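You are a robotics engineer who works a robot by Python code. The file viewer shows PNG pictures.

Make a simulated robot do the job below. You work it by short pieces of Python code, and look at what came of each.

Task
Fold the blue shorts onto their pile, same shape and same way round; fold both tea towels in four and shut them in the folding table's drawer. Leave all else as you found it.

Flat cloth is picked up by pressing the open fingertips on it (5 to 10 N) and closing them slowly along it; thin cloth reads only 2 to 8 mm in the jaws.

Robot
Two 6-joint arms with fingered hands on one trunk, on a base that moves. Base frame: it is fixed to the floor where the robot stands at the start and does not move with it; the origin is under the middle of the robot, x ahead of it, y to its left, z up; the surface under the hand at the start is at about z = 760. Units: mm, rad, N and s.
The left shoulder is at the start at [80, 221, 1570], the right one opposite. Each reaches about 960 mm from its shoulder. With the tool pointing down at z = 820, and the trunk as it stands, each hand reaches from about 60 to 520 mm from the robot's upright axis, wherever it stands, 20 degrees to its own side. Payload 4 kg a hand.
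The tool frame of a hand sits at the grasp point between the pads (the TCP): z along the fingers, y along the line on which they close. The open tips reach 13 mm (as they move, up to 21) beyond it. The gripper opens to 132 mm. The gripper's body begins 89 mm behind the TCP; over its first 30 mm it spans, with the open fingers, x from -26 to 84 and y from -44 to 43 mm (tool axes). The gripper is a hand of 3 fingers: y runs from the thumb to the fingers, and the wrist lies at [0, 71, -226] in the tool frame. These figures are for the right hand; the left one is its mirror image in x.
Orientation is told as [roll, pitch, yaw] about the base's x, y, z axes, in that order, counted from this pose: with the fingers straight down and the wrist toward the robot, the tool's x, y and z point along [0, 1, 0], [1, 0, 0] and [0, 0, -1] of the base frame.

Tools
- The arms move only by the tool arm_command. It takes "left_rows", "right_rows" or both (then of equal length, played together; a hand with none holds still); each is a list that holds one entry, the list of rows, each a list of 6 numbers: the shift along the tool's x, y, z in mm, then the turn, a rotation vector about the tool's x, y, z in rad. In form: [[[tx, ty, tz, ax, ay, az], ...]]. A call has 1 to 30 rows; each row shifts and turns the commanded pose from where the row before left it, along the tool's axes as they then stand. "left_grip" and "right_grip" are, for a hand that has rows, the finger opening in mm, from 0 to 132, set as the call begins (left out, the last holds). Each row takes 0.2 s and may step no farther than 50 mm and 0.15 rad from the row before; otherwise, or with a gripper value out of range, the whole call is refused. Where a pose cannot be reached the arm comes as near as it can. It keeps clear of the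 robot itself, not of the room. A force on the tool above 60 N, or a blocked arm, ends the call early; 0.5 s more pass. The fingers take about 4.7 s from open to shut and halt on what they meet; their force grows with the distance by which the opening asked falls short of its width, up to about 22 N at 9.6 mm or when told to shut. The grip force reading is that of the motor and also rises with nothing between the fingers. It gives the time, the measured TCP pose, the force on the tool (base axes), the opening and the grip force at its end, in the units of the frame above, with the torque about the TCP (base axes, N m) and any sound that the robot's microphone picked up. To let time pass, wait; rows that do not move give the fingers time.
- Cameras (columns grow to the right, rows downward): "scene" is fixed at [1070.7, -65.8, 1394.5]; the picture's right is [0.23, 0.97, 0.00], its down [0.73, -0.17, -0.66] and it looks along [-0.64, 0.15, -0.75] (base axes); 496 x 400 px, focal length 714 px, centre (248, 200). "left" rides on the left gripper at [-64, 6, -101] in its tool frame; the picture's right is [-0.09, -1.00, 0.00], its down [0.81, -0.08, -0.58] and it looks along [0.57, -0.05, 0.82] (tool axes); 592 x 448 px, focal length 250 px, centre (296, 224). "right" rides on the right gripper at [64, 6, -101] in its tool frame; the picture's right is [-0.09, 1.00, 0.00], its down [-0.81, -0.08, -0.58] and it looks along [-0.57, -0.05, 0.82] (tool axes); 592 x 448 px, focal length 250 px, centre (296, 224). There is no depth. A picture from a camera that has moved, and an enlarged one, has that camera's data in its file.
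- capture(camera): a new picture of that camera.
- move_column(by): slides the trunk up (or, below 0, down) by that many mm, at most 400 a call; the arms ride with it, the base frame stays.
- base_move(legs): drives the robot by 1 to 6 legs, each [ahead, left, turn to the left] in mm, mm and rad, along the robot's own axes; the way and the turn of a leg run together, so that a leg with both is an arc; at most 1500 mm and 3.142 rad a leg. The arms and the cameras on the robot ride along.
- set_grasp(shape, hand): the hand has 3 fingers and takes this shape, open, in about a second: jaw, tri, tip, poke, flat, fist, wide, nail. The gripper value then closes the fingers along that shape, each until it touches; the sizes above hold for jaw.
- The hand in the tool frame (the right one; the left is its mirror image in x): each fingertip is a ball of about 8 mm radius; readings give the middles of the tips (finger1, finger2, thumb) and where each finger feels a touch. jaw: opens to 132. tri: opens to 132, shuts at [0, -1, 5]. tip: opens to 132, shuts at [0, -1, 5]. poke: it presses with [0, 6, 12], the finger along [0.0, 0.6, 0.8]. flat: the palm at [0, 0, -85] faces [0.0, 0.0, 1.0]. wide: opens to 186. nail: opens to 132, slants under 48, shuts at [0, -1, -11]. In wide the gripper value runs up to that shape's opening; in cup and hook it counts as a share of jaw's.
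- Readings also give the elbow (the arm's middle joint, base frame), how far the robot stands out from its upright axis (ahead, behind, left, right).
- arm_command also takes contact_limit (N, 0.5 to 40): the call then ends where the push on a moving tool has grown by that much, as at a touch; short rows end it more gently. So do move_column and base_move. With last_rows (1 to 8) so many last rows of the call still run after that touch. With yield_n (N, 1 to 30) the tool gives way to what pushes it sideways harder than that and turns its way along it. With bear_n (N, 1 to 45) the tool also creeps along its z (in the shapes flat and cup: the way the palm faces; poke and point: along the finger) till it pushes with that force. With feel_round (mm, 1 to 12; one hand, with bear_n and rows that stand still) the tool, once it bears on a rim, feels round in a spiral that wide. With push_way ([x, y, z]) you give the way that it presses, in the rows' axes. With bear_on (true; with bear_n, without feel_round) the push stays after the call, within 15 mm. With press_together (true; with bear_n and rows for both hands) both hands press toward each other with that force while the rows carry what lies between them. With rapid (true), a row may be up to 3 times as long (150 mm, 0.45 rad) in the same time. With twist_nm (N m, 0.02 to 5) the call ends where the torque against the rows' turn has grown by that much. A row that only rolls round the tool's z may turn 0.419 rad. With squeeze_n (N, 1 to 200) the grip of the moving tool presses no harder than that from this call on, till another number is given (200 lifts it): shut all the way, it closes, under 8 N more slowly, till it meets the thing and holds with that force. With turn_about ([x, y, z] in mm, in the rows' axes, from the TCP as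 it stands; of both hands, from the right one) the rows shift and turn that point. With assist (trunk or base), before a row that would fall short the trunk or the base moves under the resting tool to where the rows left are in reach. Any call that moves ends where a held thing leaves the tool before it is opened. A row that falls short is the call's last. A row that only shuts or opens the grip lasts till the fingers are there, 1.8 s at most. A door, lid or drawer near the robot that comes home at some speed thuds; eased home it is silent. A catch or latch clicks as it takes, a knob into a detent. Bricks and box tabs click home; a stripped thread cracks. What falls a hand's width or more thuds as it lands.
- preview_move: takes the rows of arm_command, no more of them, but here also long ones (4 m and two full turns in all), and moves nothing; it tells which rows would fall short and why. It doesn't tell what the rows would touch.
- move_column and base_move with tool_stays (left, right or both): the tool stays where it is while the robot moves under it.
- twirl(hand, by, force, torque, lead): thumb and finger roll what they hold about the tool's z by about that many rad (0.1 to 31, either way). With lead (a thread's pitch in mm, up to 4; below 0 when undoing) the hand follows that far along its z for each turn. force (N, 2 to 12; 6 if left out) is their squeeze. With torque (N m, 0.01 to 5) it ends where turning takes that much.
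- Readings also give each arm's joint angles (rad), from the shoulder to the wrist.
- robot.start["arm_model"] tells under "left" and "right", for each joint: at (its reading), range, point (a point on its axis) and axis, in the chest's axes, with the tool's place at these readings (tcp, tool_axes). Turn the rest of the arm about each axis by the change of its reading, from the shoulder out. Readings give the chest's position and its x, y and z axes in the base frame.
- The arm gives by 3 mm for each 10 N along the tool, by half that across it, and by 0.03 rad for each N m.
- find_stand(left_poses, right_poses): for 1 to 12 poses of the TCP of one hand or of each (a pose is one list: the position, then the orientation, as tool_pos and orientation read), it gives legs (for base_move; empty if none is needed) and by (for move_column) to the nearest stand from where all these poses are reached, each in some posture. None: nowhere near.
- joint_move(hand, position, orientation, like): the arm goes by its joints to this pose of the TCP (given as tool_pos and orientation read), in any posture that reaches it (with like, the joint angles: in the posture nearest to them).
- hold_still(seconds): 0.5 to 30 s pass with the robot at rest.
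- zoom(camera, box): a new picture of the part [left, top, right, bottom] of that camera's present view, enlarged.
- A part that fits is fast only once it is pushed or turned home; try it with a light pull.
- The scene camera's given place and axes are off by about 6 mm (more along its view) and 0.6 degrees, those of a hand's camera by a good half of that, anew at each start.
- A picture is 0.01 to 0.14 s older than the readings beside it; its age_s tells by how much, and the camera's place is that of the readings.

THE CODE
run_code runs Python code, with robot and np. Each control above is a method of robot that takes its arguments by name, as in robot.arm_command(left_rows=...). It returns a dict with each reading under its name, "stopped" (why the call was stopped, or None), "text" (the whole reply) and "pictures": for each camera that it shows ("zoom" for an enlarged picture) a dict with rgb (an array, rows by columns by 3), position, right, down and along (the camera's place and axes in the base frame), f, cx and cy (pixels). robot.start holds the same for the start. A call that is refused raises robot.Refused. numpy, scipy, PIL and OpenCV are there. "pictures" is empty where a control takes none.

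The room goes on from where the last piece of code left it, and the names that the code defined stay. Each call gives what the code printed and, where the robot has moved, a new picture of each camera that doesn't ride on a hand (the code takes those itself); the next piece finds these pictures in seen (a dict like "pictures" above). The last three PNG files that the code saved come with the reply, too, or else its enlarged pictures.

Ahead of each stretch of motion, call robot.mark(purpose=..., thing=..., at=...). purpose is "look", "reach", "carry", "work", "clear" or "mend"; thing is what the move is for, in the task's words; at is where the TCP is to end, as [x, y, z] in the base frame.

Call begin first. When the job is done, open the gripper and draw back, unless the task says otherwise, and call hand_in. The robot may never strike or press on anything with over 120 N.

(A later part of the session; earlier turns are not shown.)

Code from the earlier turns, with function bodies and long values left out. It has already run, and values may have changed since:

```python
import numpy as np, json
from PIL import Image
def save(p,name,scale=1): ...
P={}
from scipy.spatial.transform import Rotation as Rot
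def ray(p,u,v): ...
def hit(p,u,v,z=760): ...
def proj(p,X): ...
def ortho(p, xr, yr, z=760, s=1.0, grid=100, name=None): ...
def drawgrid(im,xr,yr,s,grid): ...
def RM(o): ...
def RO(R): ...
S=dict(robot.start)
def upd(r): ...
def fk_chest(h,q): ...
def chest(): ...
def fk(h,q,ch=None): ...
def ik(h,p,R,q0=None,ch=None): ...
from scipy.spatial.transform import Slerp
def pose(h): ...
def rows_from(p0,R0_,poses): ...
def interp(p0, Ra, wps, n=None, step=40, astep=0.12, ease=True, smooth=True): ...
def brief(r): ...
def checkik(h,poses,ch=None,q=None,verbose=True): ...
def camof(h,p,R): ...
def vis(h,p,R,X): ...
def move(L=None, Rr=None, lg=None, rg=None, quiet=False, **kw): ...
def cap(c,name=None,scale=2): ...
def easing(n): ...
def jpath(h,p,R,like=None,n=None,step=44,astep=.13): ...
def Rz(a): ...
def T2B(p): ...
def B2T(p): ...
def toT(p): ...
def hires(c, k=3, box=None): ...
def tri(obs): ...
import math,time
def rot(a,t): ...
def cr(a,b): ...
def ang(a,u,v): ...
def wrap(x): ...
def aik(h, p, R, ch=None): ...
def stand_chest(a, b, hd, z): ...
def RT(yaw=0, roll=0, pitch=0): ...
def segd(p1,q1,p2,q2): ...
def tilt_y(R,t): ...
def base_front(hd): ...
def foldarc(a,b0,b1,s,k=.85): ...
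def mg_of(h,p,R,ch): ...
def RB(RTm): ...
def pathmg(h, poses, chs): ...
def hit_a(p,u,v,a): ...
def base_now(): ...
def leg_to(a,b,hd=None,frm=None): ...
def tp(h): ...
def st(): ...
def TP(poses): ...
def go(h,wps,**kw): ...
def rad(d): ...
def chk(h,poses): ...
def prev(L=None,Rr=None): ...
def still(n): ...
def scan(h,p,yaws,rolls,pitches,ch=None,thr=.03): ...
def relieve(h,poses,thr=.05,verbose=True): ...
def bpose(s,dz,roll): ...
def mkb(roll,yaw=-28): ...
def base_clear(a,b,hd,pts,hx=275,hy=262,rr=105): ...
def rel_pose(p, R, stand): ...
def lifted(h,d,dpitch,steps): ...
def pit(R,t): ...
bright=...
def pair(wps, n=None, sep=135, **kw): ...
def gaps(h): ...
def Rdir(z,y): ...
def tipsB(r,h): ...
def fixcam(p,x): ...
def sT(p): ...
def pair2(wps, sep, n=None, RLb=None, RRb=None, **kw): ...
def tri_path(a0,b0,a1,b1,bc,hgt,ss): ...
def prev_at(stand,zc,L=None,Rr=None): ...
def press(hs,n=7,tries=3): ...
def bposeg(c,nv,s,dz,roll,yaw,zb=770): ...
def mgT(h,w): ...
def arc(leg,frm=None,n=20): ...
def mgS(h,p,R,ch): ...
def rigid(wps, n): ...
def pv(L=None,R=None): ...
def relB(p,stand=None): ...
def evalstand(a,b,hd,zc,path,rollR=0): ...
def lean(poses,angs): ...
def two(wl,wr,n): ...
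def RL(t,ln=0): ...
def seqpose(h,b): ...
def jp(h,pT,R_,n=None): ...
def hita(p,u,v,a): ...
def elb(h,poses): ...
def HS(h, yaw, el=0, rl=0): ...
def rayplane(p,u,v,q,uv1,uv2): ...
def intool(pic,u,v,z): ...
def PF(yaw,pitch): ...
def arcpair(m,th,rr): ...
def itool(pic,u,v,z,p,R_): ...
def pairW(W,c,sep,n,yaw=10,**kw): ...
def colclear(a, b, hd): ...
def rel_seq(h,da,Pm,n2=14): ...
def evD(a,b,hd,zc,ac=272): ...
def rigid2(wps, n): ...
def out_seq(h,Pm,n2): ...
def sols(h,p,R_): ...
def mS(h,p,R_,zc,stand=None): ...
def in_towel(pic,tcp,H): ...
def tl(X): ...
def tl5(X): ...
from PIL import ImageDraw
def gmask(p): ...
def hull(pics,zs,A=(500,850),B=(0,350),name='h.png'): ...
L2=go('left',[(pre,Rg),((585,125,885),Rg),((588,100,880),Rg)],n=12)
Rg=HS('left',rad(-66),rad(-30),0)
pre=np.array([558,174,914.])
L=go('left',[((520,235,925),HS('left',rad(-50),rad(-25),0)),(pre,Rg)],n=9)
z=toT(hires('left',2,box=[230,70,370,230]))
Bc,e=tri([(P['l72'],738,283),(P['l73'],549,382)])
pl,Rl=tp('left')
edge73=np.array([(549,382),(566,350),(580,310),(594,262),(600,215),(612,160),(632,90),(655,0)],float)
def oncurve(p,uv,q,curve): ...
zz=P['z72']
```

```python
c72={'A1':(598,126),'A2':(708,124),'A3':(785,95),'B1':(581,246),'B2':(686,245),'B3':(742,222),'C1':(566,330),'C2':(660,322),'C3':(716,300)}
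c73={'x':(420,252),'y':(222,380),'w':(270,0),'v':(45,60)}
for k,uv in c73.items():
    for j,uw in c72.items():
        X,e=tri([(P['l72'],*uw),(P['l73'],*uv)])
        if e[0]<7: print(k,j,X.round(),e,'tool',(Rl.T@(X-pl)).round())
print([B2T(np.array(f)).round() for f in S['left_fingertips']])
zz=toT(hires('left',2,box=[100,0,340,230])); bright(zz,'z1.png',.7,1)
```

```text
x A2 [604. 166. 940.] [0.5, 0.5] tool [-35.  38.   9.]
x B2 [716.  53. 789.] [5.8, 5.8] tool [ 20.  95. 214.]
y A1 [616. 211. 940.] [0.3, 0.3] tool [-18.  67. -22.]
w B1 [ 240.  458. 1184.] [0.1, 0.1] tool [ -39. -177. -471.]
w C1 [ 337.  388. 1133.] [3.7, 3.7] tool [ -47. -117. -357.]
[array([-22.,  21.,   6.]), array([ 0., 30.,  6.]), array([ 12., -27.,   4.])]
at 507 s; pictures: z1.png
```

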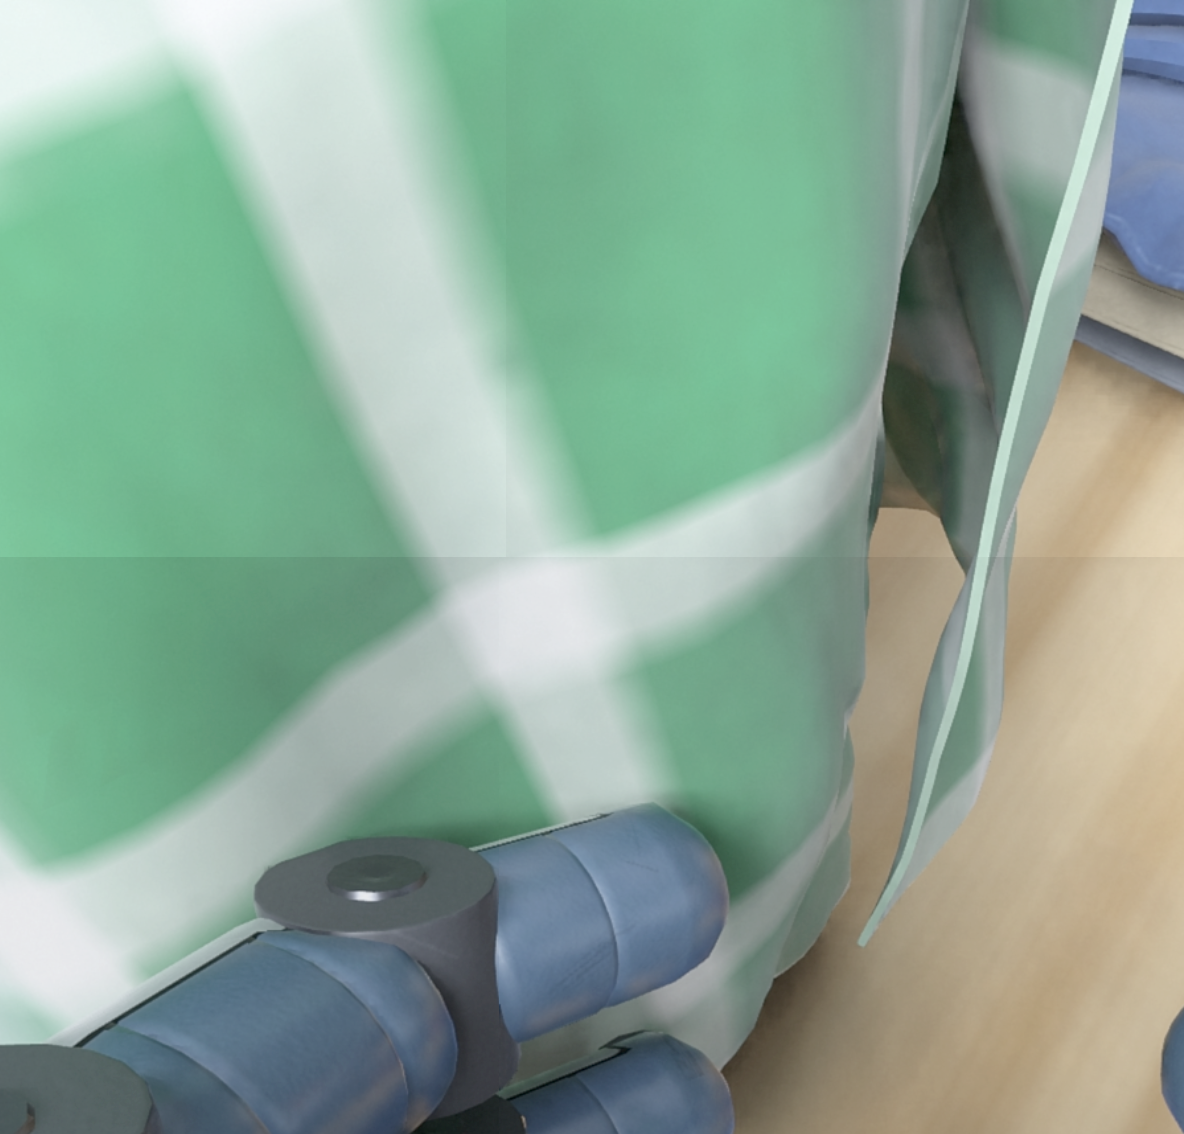

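```python
ps=P['s72']; im=Image.fromarray(np.asarray(ps['rgb'])).convert('RGB'); d=ImageDraw.Draw(im)
for j,uw in c72.items():
    dd=ray(P['l72'],*uw); o=np.array(P['l72']['position'])
    pts=[]
    for a in range(590,700,10):
        X=o+dd*(a-o[0])/dd[0]; uv,_=proj(ps,X); pts.append(tuple(uv)); 
        d.ellipse([uv[0]-2,uv[1]-2,uv[0]+2,uv[1]+2],fill=(255,0,0) if a%50 else (0,0,255))
    d.line(pts,fill=(255,0,0)); d.text(pts[0],j,fill=(0,0,0))
im.crop((0,200,900,1200)).save('z1.png')
def itx(pic,u,v,x,p,R_):
    o=R_.T@(np.array(pic['position'])-p); d=R_.T@ray(pic,u,v); return o+d*(x-o[0])/d[0]
for uv,x in [((353,357),-21),((177,460),-23),((470,358),-12),((768,480),0),((962,575),-11),((703,428),0)]: print(uv,itx(P['l73'],*uv,x,pl,Rl).round())
for uv in[(722,345),(600,375),(470,403)]: print(hit(P['l72'],*uv,762).round())
for uv in[(540,370),(430,520),(330,640)]: print(hit(P['l73'],*uv,762).round())
```

```text
(353, 357) [-21.  46. -14.]
(177, 460) [-23.  54. -51.]
(470, 358) [-12.  29.   8.]
(768, 480) [  0. -41. -16.]
(962, 575) [-11. -58. -51.]
(703, 428) [  0. -30.   4.]
[623.  74. 762.]
[639. 176. 762.]
[657. 268. 762.]
[626.  79. 762.]
[631. 188. 762.]
[639. 258. 762.]
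at 507 s; pictures: z1.png
```

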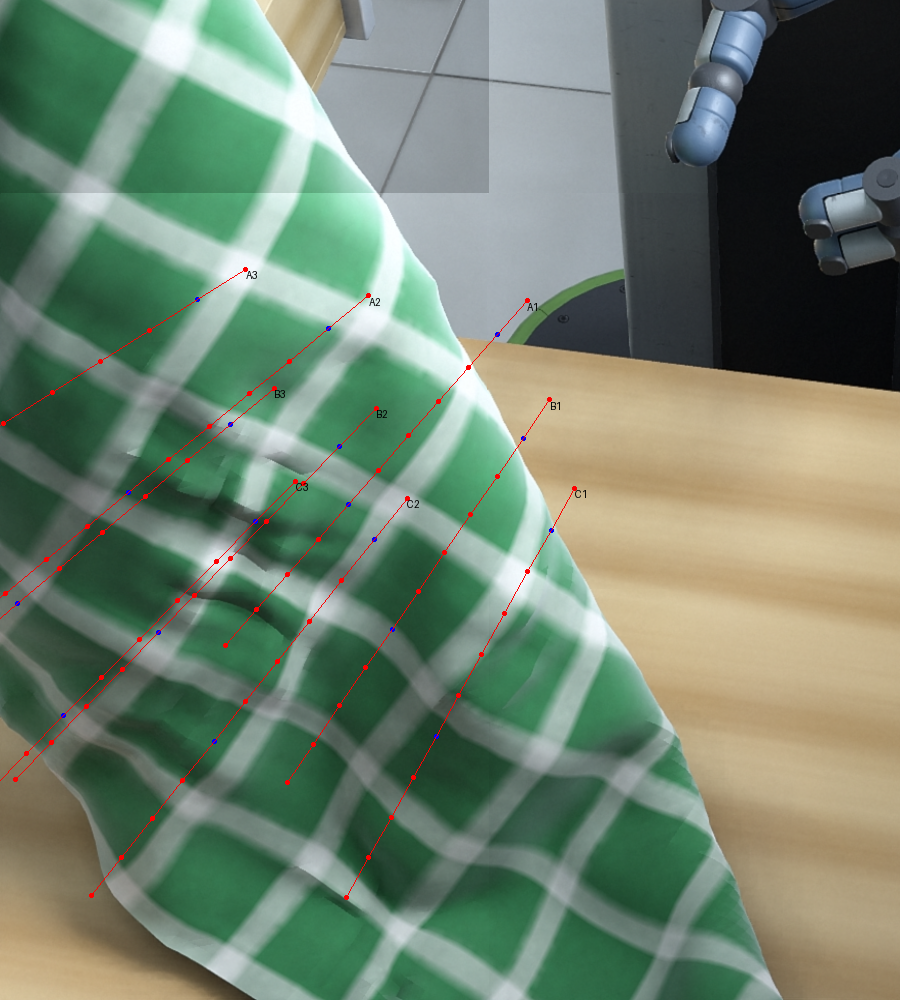

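```python
Rg=HS('left',rad(-48),rad(-18),0)
pre=np.array([567,158,882.])
L=go('left',[(pre,Rg)],n=6); print(pv(L=L)); print(pv(L=go('left',[(pre,Rg),((588,95,865),Rg)],n=10)))
robot.mark(purpose='reach',thing='green tea towel, second corner',at=T2B(pre).tolist())
r=move(L=L,quiet=True); st()
P['l74']=toT(hires('left',2)); bright(P['l74'],'l74.png',.7,1)
z=toT(hires('left',2,box=[230,70,410,250])); bright(z,'z1.png',.7,1.2); P['z74']=z
```

```text
ok
left hand would fall short: row 9, 10 (row 9: the arm is stretched; short by 4.0 mm and 0.0 rad; the last pose is in reach with the trunk moved by -10
base T 112 226 -0.1 chest z 1583.4
  left T [567.4 158.3 881.5] rpy deg [-72.2  -0.1  42.1] open 40.8 F [2.6, -2.2, 2.5] q [-0.286, 0.082, 0.0, 0.735, 1.597, -1.19, -0.522]
  right T [ 600.   109.2 1164.9] rpy deg [  2.4 -82.9  35.6] open 0.0 F [-1.8, 0.1, -0.7] q [0.124, -0.38, 0.0, 2.185, 0.534, -1.271, -0.808]
at 508 s; pictures: scene, l74.png, z1.png
```

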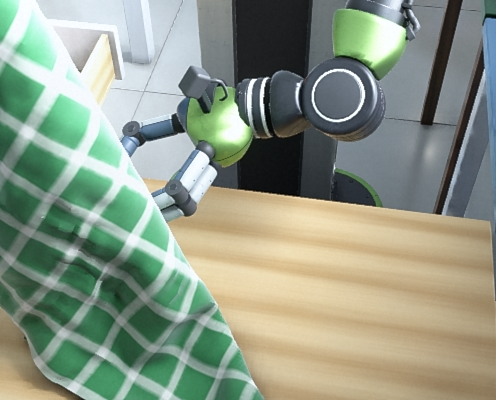

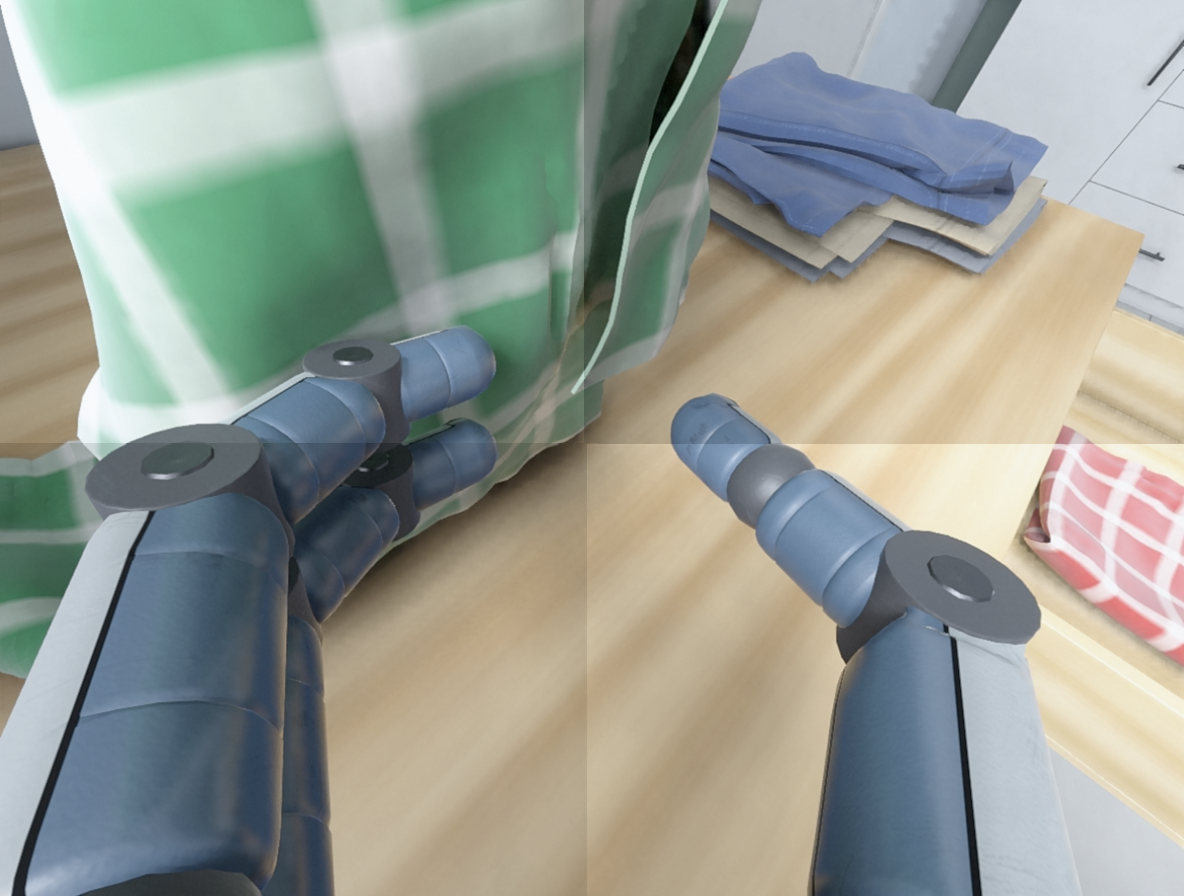

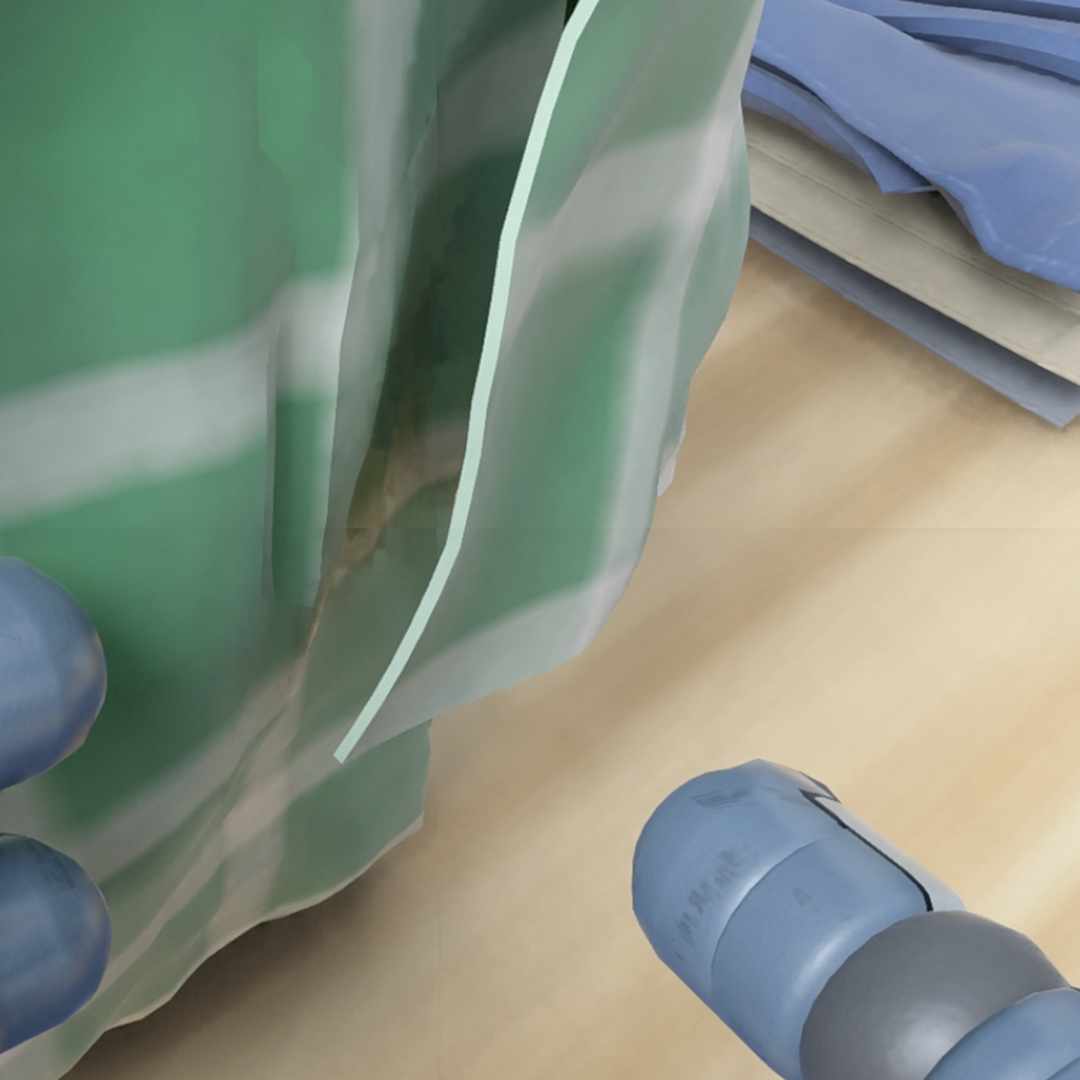

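```python
pl,Rl=tp('left')
z3,z4,z2=P['z73'],P['z74'],P['z72']
f3=lambda u,v:(z3,u/1.4,v/1.4); f4=lambda u,v:(z4,u/1.2,v/1.2); f2=lambda u,v:(z2,u/1.2,v/1.2)
for nm,obs in [('B34',[f3(310,853),f4(339,760)]),('B24',[f2(295,847),f4(339,760)]),('B234',[f2(295,847),f3(310,853),f4(339,760)]),('bot',[f3(472,657),f4(583,652)]),('bot234',[f2(438,826),f3(472,657),f4(583,652)]),('kink',[f2(565,435),f4(572,35)])]:
    X,e=tri(obs); print(nm,X.round(1),e,'tool',(Rl.T@(X-pl)).round(),round(np.linalg.norm(X-tp('right')[0])))
e3=np.array([(310,853),(375,730),(415,585),(450,470),(480,320),(510,160),(548,0)],float)/1.4
for uv in[(339,760),(400,660),(455,545),(480,410),(507,240),(572,35)]:
    b=oncurve(z4,(uv[0]/1.2,uv[1]/1.2),z3,e3); print(uv,round(b[0],1),b[1].round(),(b[2]*1.4).round(),'tool',(Rl.T@(b[1]-pl)).round())
```

```text
B34 [585.9 142.9 867.8] [0.1, 0.1] tool [ 6.  3. 27.] 299
B24 [577.3 148.6 877.2] [2.8, 2.8] tool [-0.  1. 14.] 291
B234 [583.1 143.2 870.6] [4.1, 2.2, 2.0] tool [ 4.  2. 24.] 297
bot [584.4 105.4 859.7] [0.6, 0.6] tool [  5. -23.  55.] 306
bot234 [581.8 106.6 863.3] [4.3, 2.9, 1.5] tool [  3. -24.  51.] 302
kink [ 451.6  311.9 1020.4] [0.7, 0.7] tool [ -74.   17. -225.] 290
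(339, 760) 0.2 [586. 143. 868.] [310. 853.] tool [ 6.  3. 27.]
(400, 660) 0.2 [583. 139. 881.] [355. 768.] tool [-7. -1. 23.]
(455, 545) 0.0 [582. 135. 892.] [393. 665.] tool [-19.  -5.  22.]
(480, 410) 0.0 [579. 138. 909.] [416. 581.] tool [-33.  -5.  13.]
(507, 240) 0.0 [575. 143. 925.] [444. 490.] tool [-47.  -5.   3.]
(572, 35) 0.0 [575. 139. 936.] [478. 330.] tool [-58.  -7.   2.]
at 508 s; pictures: none, as the robot has not moved
```

```python
G=np.array([578,116,888.])
L=go('left',[((575,150,885),Rg),(G,Rg)],n=7); print(pv(L=L))
robot.mark(purpose='reach',thing='green tea towel, second corner',at=T2B(G).tolist())
r=move(L=L,quiet=True); st()
P['l75']=toT(hires('left',2)); bright(P['l75'],'l75.png',.7,1)
z=toT(hires('left',2,box=[200,120,400,320])); bright(z,'z1.png',.7,1); P['z75']=z
```

```text
ok
base T 112 226 -0.1 chest z 1583.4
  left T [578.2 115.8 888.3] rpy deg [-72.1  -0.2  42. ] open 40.8 F [2.9, -1.7, 2.4] q [-0.405, 0.143, 0.0, 0.684, 1.676, -1.103, -0.517]
  right T [ 600.   109.1 1164.8] rpy deg [  2.5 -82.9  35.6] open 0.0 F [-2.2, -0.4, -0.7] q [0.124, -0.38, 0.0, 2.185, 0.534, -1.271, -0.808]
at 511 s; pictures: scene, l75.png, z1.png
```

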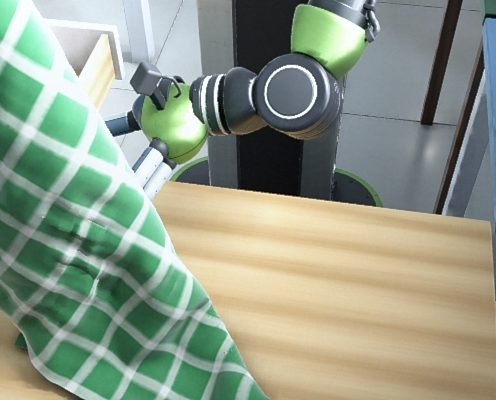

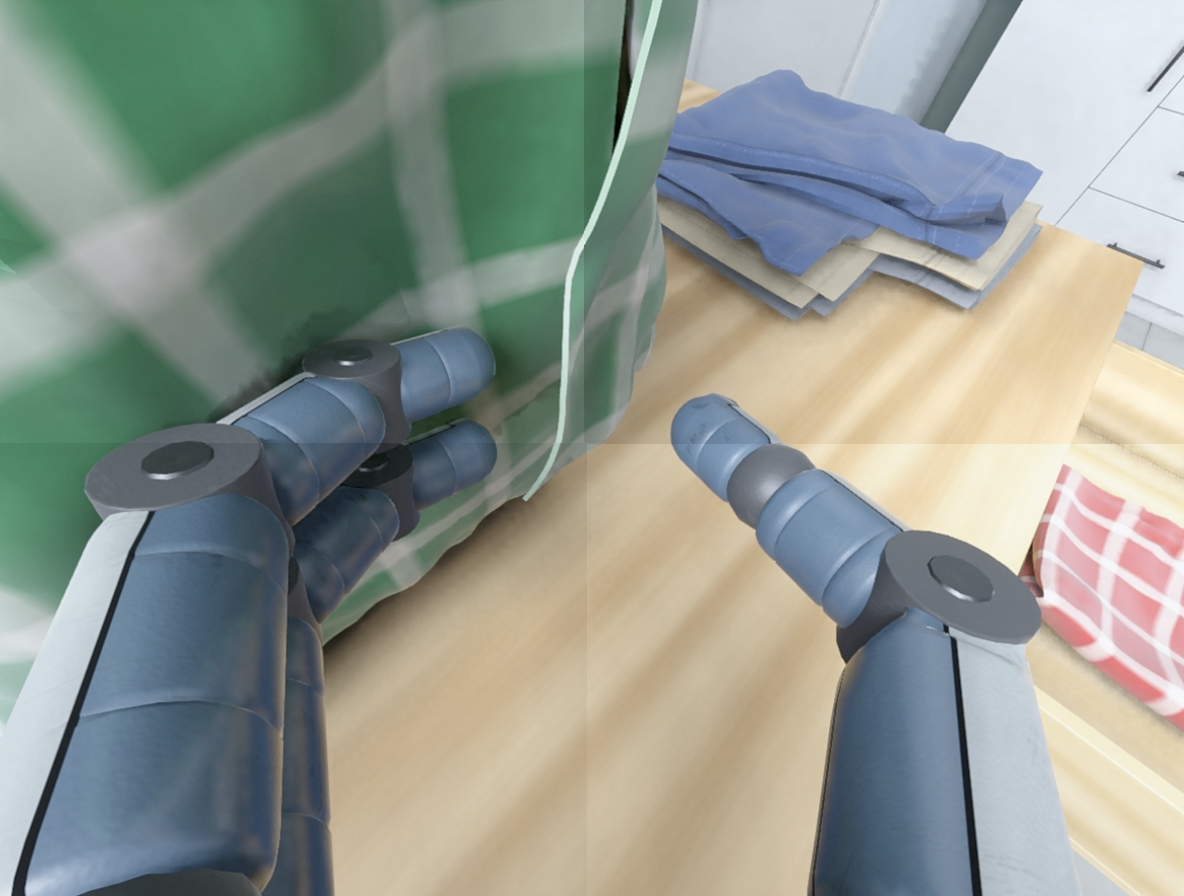

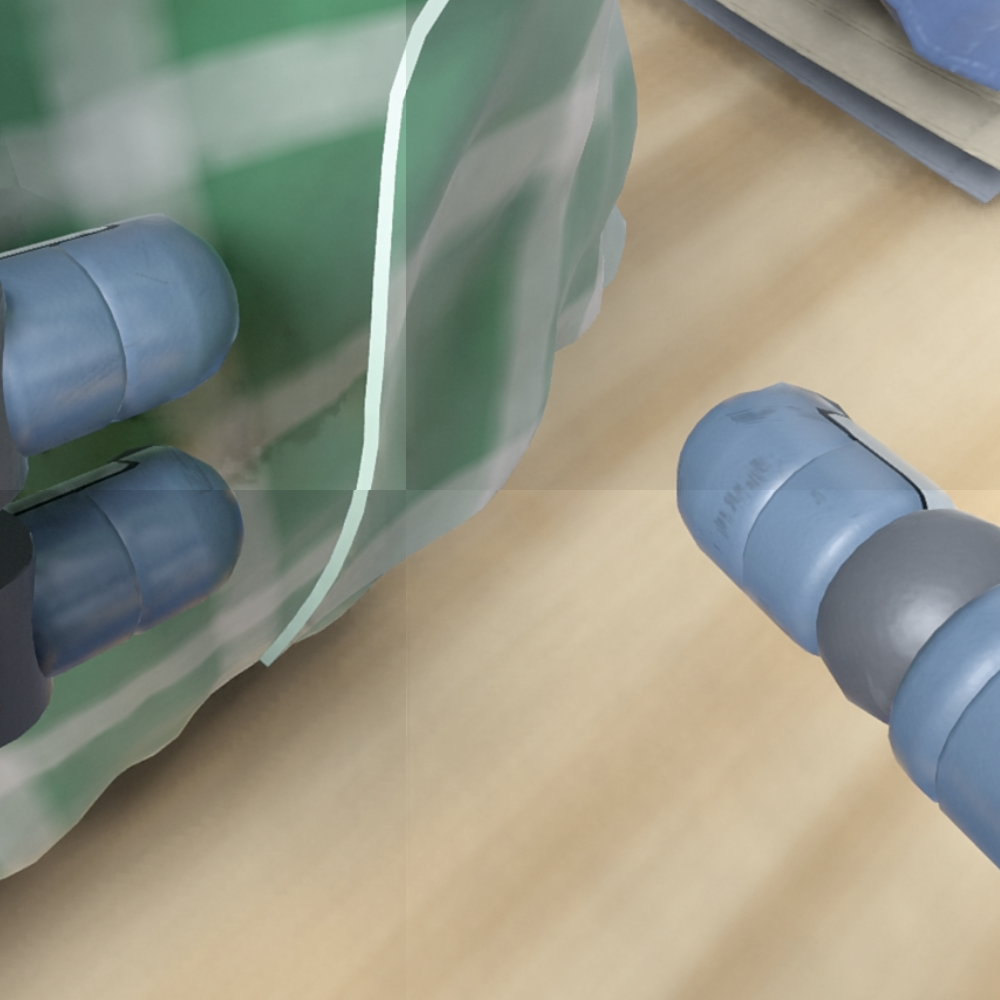

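```python
pl,Rl=tp('left'); z5=P['z75']
for nm,uv,zs in[('B',(266,664),(864,868,872)),('bot',(483,510),(856,860,864)),('k1',(362,495),(885,890,895)),('kink',(405,75),(925,930,936))]:
    for z_ in zs:
        X=hit(z5,*uv,z_); print(nm,X.round(),'tool',(Rl.T@(X-pl)).round(),'depth',round(proj(z5,X)[1].item()))
def thick(p,v,u0,u1):
    im=np.asarray(p['rgb']).astype(float)[v-2:v+3,u0:u1].mean(0)[:,1]; 
    return im.round().astype(int).tolist()
print(thick(z5,300,365,400)); print(thick(z5,150,378,412)); print(thick(z5,430,355,390))
print(thick(z4,int(410/1.2),385,415)); print(thick(z4,int(300/1.2),400,430)); print(thick(z4,int(500/1.2),372,402)); print(z4['f'],z5['f'])
for X in[(579,138,909),(582,135,892),(575,143,925)]: print(proj(z4,X)[1])
```

```text
B [586. 136. 864.] tool [26. 19. -1.] depth 134
B [585. 137. 868.] tool [23. 19. -5.] depth 130
B [583. 138. 872.] tool [20. 18. -8.] depth 125
bot [589.  98. 856.] tool [25. -4. 29.] depth 159
bot [587. 101. 860.] tool [22. -4. 25.] depth 154
bot [585. 103. 864.] tool [19. -3. 21.] depth 149
k1 [584. 124. 885.] tool [ 4. 10. -1.] depth 123
k1 [582. 126. 890.] tool [ 0. 10. -6.] depth 116
k1 [579. 129. 895.] tool [ -3.   9. -11.] depth 110
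kink [590. 114. 925.] tool [-38.   8.  -3.] depth 97
kink [585. 120. 930.] tool [-40.   8. -12.] depth 89
kink [578. 126. 936.] tool [-43.   7. -22.] depth 78
[72, 73, 73, 73, 72, 67, 105, 191, 235, 245, 243, 241, 241, 242, 241, 242, 242, 241, 242, 242, 245, 240, 195, 150, 139, 143, 143, 143, 142, 141, 140, 140, 141, 141, 143]
[103, 102, 100, 98, 114, 167, 241, 250, 249, 248, 248, 247, 249, 248, 248, 248, 249, 250, 242, 209, 157, 146, 147, 149, 149, 148, 148, 148, 118, 117, 117, 117, 117, 117]
[88, 88, 88, 87, 88, 88, 85, 86, 104, 170, 216, 228, 226, 225, 225, 224, 224, 225, 226, 226, 227, 228, 229, 207, 156, 129, 125, 128, 125, 122, 119, 115, 113, 111, 110]
[46, 46, 46, 46, 46, 44, 62, 128, 187, 204, 201, 200, 200, 201, 200, 199, 200, 201, 203, 200, 152, 112, 106, 106, 108, 109, 110, 109, 108, 107]
[39, 39, 39, 39, 39, 39, 39, 35, 53, 122, 194, 217, 214, 212, 212, 212, 212, 212, 212, 212, 213, 214, 200, 152, 139, 138, 137, 137, 136, 135]
[55, 56, 57, 59, 60, 58, 73, 124, 179, 199, 198, 197, 197, 196, 196, 197, 196, 197, 199, 197, 162, 122, 107, 106, 105, 104, 103, 101, 100, 100]
1250.0 1250.0
113.33993675574527
129.4212781222238
96.72626446379535
at 511 s; pictures: none, as the robot has not moved
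```

```python
G=np.array([581,106,887.])
L=go('left',[(G,Rg)],n=2); L=L+[L[-1]]*8; print(pv(L=L))
robot.mark(purpose='reach',thing='green tea towel, second corner',at=T2B(G).tolist())
r=move(L=L,lg=0,quiet=True); st(); print(gaps('left'))
P['l76']=toT(hires('left',2)); bright(P['l76'],'l76.png',.7,1)
z=toT(hires('left',2,box=[200,120,400,320])); bright(z,'z1.png',.7,1); P['z76']=z
```

```text
ok
base T 112 226 -0.1 chest z 1583.4
  left T [580.9 106.2 886.7] rpy deg [-71.8   0.3  42. ] open 0.0 F [2.5, -2.1, 2.6] q [-0.428, 0.175, 0.0, 0.635, 1.7, -1.093, -0.529]
  right T [ 600.   109.1 1164.8] rpy deg [  2.5 -82.9  35.5] open 0.0 F [-2.0, -0.2, -1.1] q [0.124, -0.38, 0.0, 2.185, 0.534, -1.271, -0.808]
[3.7, 3.8]
at 515 s; pictures: scene, l76.png, z1.png
```

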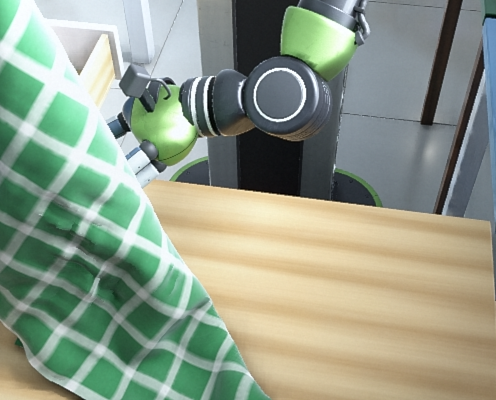

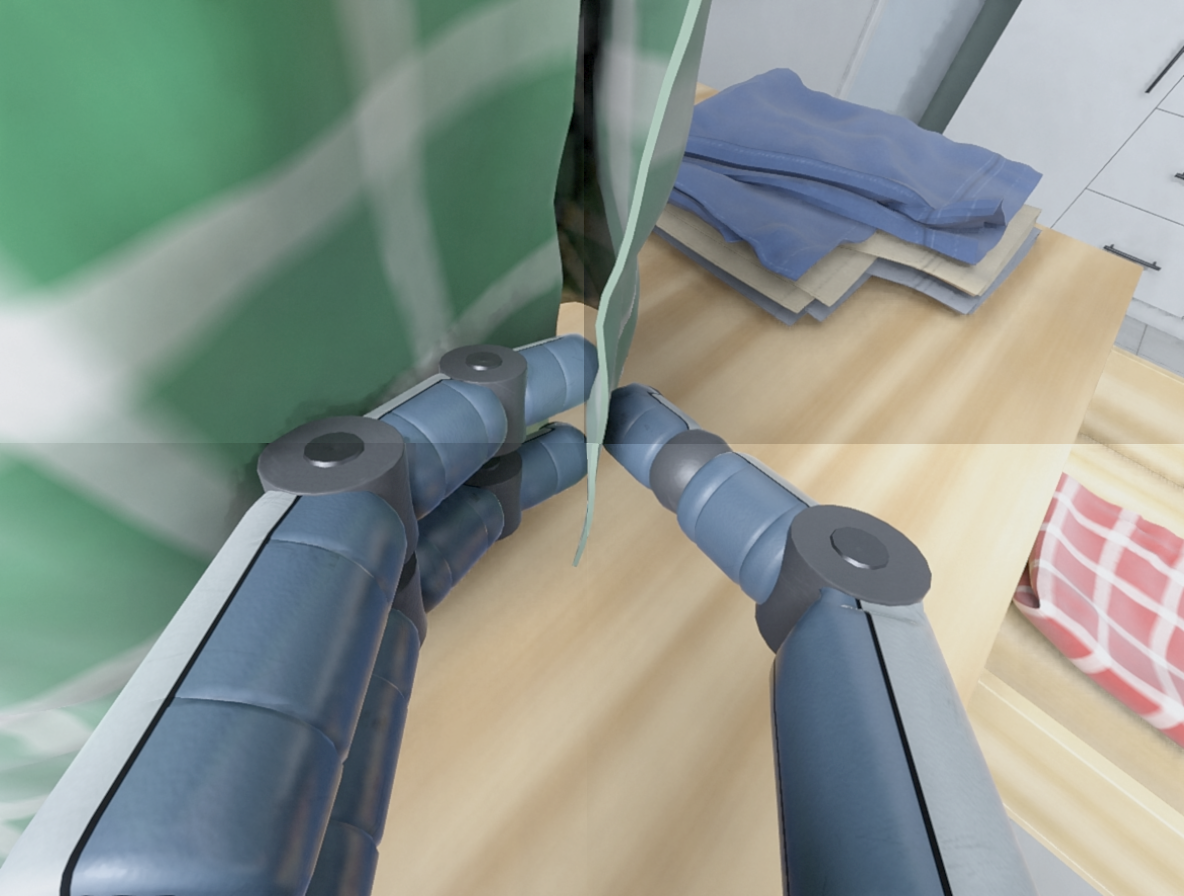

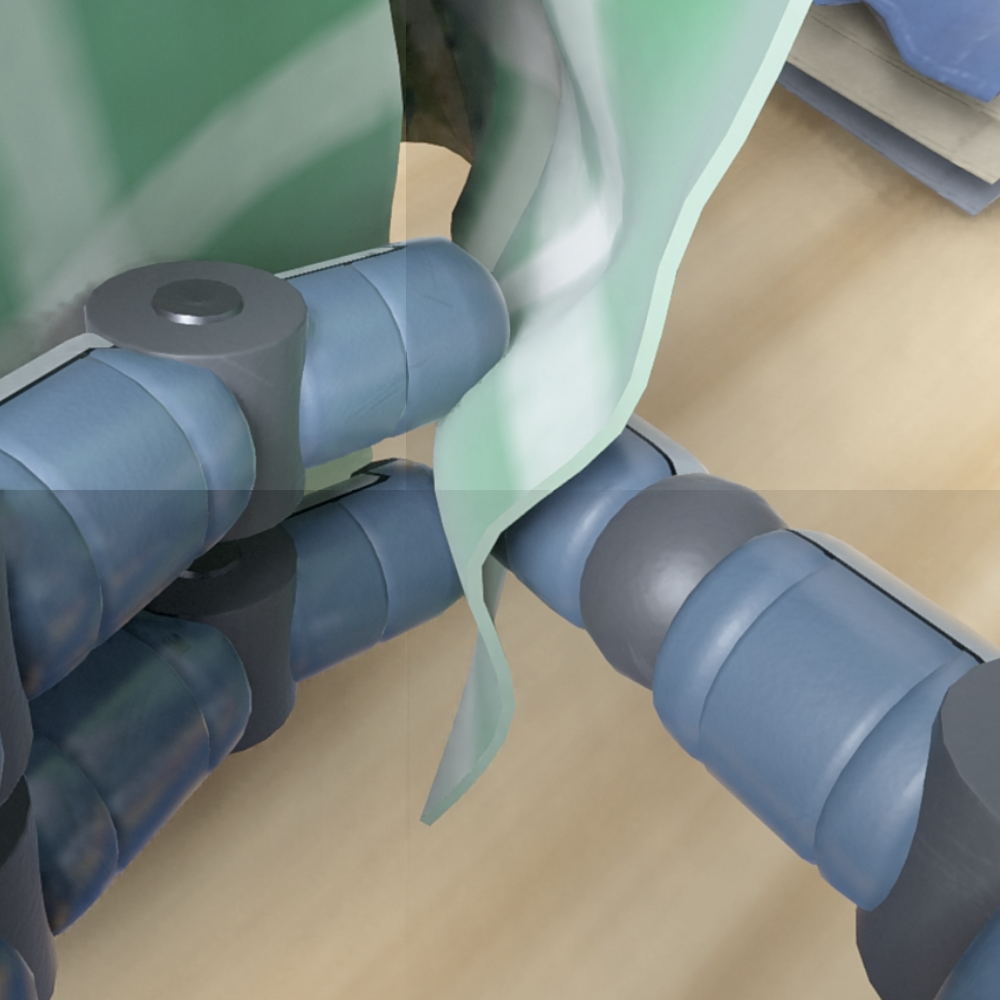

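```python
print(gaps('left'),gaps('right'))
for h in ['left','right']: print(h,[ (j['range']) for j in robot.start['arm_model'][h]['joints']] if 'joints' in robot.start['arm_model'][h] else robot.start['arm_model'][h].keys())
```

```text
[3.7, 3.8] [-2.1, -1.4]
left dict_keys(['at', 'range', 'point', 'axis', 'slides', 'tcp', 'tool_axes'])
right dict_keys(['at', 'range', 'point', 'axis', 'slides', 'tcp', 'tool_axes'])
at 515 s; pictures: none, as the robot has not moved
```

```python
print(robot.start['arm_model']['right']['range'])
a0,b0,h0=base_now(); print(a0,b0,h0)
c=195
for zc in(1584,1500):
  print('trunk',zc)
  for (a,z) in[(730,1290),(700,1250),(600,1130),(490,1010),(600,900),(710,795)]:
    print(' ',a,z,'R:',end=' ')
    for y in(45,65,85):
        print('y%d'%y,[mS('right',(a,c-148,z),PF(rad(y),t),zc) for t in(-1.6,-1.3,-1.0,-.7)],end=' ')
    print(' L:',[mS('left',(a,c+148,z),PF(rad(0),t),zc) for t in(-1.5,-1.2,-.9,-.6,-.3,0)])
```

```text
[[-1.8675, 1.8675], [-1.15192, 2.16421], [0.0, 0.0], [0.03491, 2.56563], [-2.86234, 2.86234], [-2.00713, 2.00713], [-3.00197, 3.00197]]
112.1086374305178 226.15042209439434 -0.0011209795213608653
trunk 1584
  730 1290 R: y45 [0.44, 0.13, -0.17, -0.41] y65 [0.22, 0.01, -0.2, -0.36] y85 [0.03, -0.09, -0.21, -0.3]  L: [0.36, 0.13, -0.24, -0.51, -0.69, -0.8]
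  700 1250 R: y45 [0.5, 0.2, -0.1, -0.35] y65 [0.25, 0.05, -0.15, -0.31] y85 [0.05, -0.06, -0.18, -0.27]  L: [0.36, 0.24, -0.16, -0.46, -0.66, -0.79]
  600 1130 R: y45 [0.66, 0.46, 0.2, -0.09] y65 [0.35, 0.24, 0.09, -0.08] y85 [0.13, 0.08, 0.01, -0.06]  L: [0.47, 0.36, 0.17, -0.21, -0.48, -0.67]
  490 1010 R: y45 [0.7, 0.66, 0.53, 0.31] y65 [0.43, 0.45, 0.42, 0.29] y85 [0.25, 0.28, 0.3, 0.28]  L: [0.56, 0.56, 0.47, 0.19, -0.16, -0.41]
  600 900 R: y45 [0.75, 1.03, 0.85, 0.59] y65 [0.35, 0.82, 0.74, 0.6] y85 [-9, 0.58, 0.67, 0.61]  L: [0.92, 0.9, 0.85, 0.47, 0.18, 0.0]
  710 795 R: y45 [-9, -9, -9, -9] y65 [-9, -9, -9, -9] y85 [-9, -9, -9, -9]  L: [-9, -9, 0.32, -9, -9, -9]
trunk 1500
  730 1290 R: y45 [0.27, -0.07, -0.37, -0.6] y65 [0.09, -0.15, -0.38, -0.54] y85 [-0.08, -0.23, -0.38, -0.47]  L: [0.24, -0.12, -0.46, -0.7, -0.85, -0.93]
  700 1250 R: y45 [0.32, -0.01, -0.33, -0.56] y65 [0.11, -0.12, -0.35, -0.51] y85 [-0.07, -0.22, -0.36, -0.46]  L: [0.21, -0.03, -0.4, -0.67, -0.84, -0.94]
  600 1130 R: y45 [0.42, 0.24, -0.07, -0.35] y65 [0.2, 0.04, -0.15, -0.33] y85 [-0.02, -0.11, -0.22, -0.31]  L: [0.24, 0.16, -0.11, -0.47, -0.71, -0.87]
  490 1010 R: y45 [0.57, 0.41, 0.28, 0.06] y65 [0.28, 0.26, 0.18, 0.04] y85 [0.07, 0.07, 0.06, 0.02]  L: [0.47, 0.3, 0.23, -0.07, -0.41, -0.64]
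  600 900 R: y45 [0.92, 0.82, 0.61, 0.34] y65 [0.63, 0.6, 0.5, 0.35] y85 [0.47, 0.44, 0.41, 0.36]  L: [0.79, 0.8, 0.6, 0.22, -0.07, -0.27]
  710 795 R: y45 [-9, 0.58, 0.83, 0.74] y65 [-9, -9, 0.55, 0.7] y85 [-9, -9, -9, 0.46]  L: [0.61, 0.91, 0.95, 0.62, 0.45, -9]
at 515 s; pictures: none, as the robot has not moved
```

```python
from scipy.interpolate import PchipInterpolator
pl,Rl=tp('left'); pr,Rr0=tp('right')
def tipc(p,R): return p+R[:,2]*5
print(np.linalg.norm(tipc(pl,Rl)-tipc(pr,Rr0)))
n=24; s=easing(n)
RLf=PF(rad(-5),-1.5); RRf=PF(rad(60),-1.55)
prf=np.array([725,52,1282.])
d0=pl-pr; th0=math.atan2(d0[1],-d0[2]); r0=np.linalg.norm(d0)
L=[];R=[]
slR=Slerp([0,1],Rot.from_matrix(np.array([Rr0,RRf]))); slL=Slerp([0,.5,1],Rot.from_matrix(np.array([Rl,HS('left',rad(-22),rad(-15),rad(45)),RLf])))
print(np.degrees(Rot.from_matrix(HS('left',rad(-5),-(math.pi/2-1.5),rad(90)).T@RLf).magnitude()),np.degrees(Rot.from_matrix(HS('left',rad(-5),-(math.pi/2-1.5),rad(-90)).T@RLf).magnitude()))
for t in s:
    q=pr+(prf-pr)*np.array([t**1.5,t,1-(1-t)**1.6])
    th=th0+(rad(93)-th0)*t; rr=r0+(286-r0)*t
    da=np.interp(t,[0,.2,.6,1],[d0[0],-50,-35,12])
    rp=math.sqrt(rr*rr-da*da)
    L.append((q+[da,rp*math.sin(th),-rp*math.cos(th)],slL(min(t,1)).as_matrix())); R.append((q,slR(min(t,1)).as_matrix()))
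print([x[0].round().tolist() for x in L[::3]],L[-1][0])
L=TP(L);R=TP(R); chk('left',L); chk('right',R); print(pv(L,R)); print(elb('right',R[::4]))
```

```text
279.90850406105716
4.472291678549639e-15 180.0
[[578.0, 114.0, 891.0], [565.0, 163.0, 921.0], [571.0, 212.0, 963.0], [591.0, 257.0, 1012.0], [613.0, 294.0, 1070.0], [644.0, 322.0, 1134.0], [681.0, 338.0, 1201.0], [720.0, 341.0, 1269.0]] [ 737.          337.35653296 1296.9549022 ]
left 24 rows, min margin 0.36 max joint step 0.17
right 24 rows, min margin 0.25 max joint step 0.04
ok
[(np.int64(-18), np.int64(-207)), (np.int64(10), np.int64(-206)), (np.int64(49), np.int64(-212)), (np.int64(91), np.int64(-224)), (np.int64(135), np.int64(-238)), (np.int64(177), np.int64(-254))]
at 515 s; pictures: scene
```

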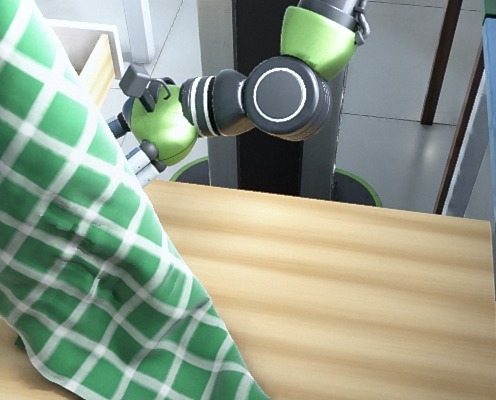

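```python
robot.mark(purpose='work',thing='green tea towel, lift and spread',at=L[-1][0].tolist())
r=move(L=L,Rr=R,quiet=True); print(r['stopped']); st(); print(gaps('left'),gaps('right'))
P['l77']=toT(hires('left',2)); bright(P['l77'],'l77.png',.7,.8)
P['r77']=toT(hires('right',2)); bright(P['r77'],'r77.png',.7,.8)
```

```text
None
base T 112 226 -0.1 chest z 1583.4
  left T [ 736.5  337.3 1297.4] rpy deg [ -3.3 -86.1  -1.6] open 0.0 F [2.3, -1.2, 2.0] q [-0.276, -0.003, 0.0, 2.222, -0.136, -1.421, 0.155]
  right T [ 725.1   52.4 1281.2] rpy deg [  2.2 -88.8  58. ] open 0.0 F [-2.5, 1.1, -0.3] q [0.339, 0.234, 0.0, 1.836, 0.855, -1.768, -1.079]
[0.4, 0.6] [-2.1, -1.4]
at 522 s; pictures: scene, l77.png, r77.png
```

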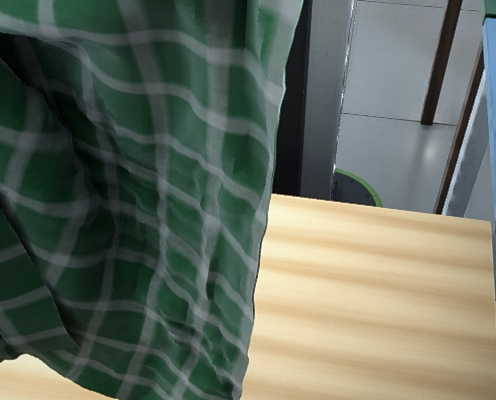

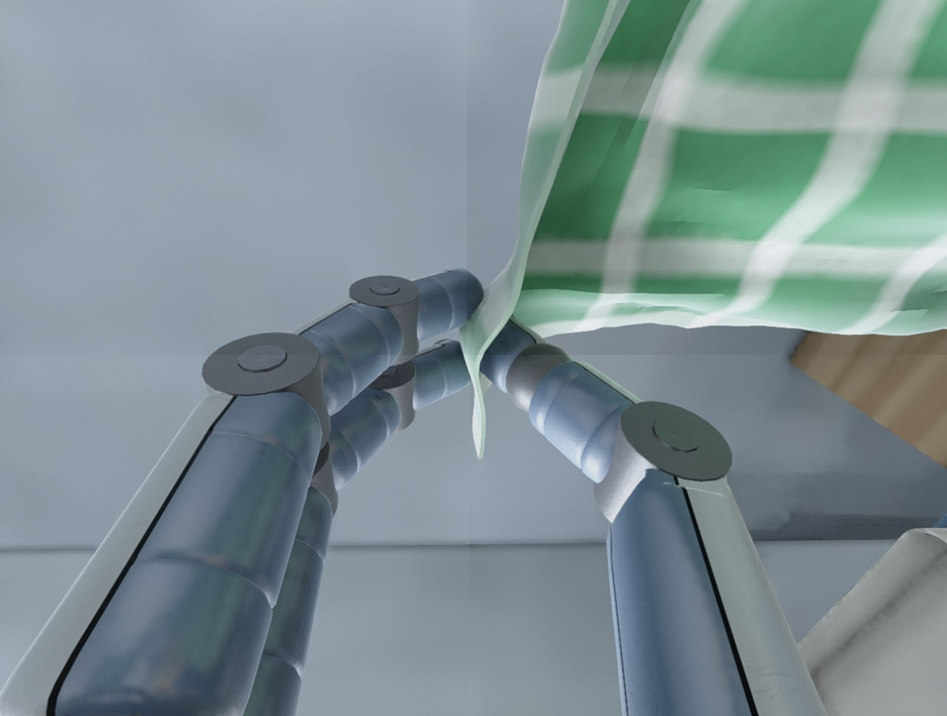

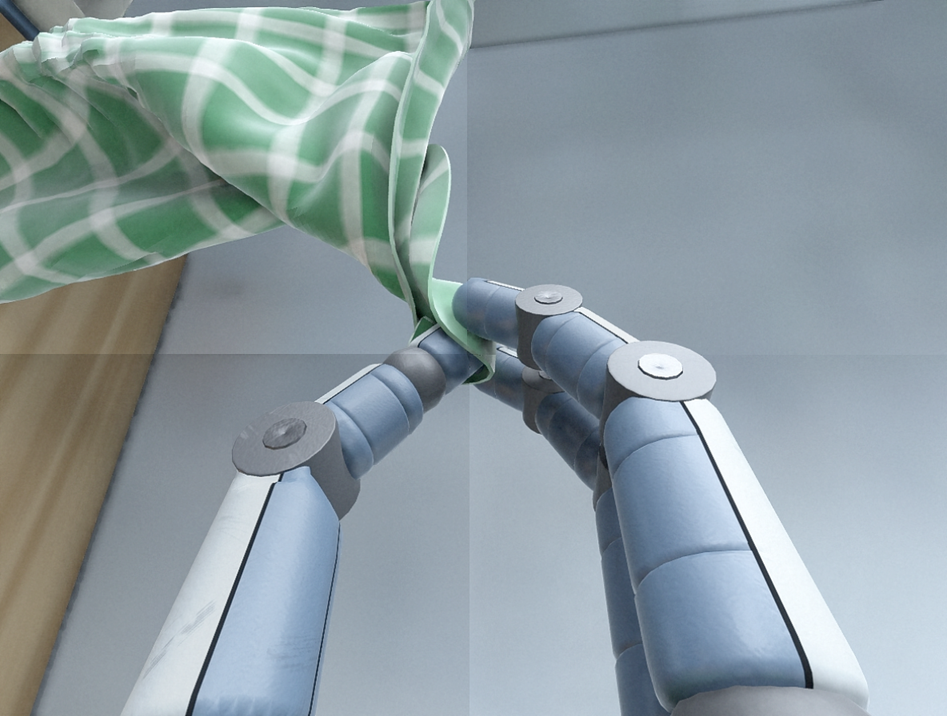

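```python
P['r78']=toT(hires('right',3,box=[0,0,330,260])); bright(P['r78'],'r78.png',.7,.8)
P['s78']=sT(hires('scene',3)); bright(P['s78'],'s78.png',.55,.7)
P['l78']=toT(hires('left',3,box=[270,0,592,260])); bright(P['l78'],'l78.png',.7,.8)
pl,Rl=tp('left'); pr,Rr0=tp('right')
print(proj(P['r77'],pl)[0]*.8, P['r77']['position'],P['r77']['along'].round(2),P['r77']['down'].round(2),P['r77']['right'].round(2))
print(proj(P['l77'],pr)[0]*.8, P['l77']['position'],P['l77']['along'].round(2),P['l77']['down'].round(2),P['l77']['right'].round(2))
```

```text
[484.76106564 -57.30334601] [ 618.79478744   -3.18920682 1290.8       ] [ 0.9   0.42 -0.07] [ 0.42 -0.91 -0.07] [ 0.09 -0.03  1.  ]
[-136.50177726 3771.135421  ] [ 629.30014731  281.27711353 1312.        ] [ 0.86  0.5  -0.11] [-0.51  0.86 -0.04] [-0.07 -0.09 -0.99]
at 523 s; pictures: r78.png, s78.png, l78.png
```

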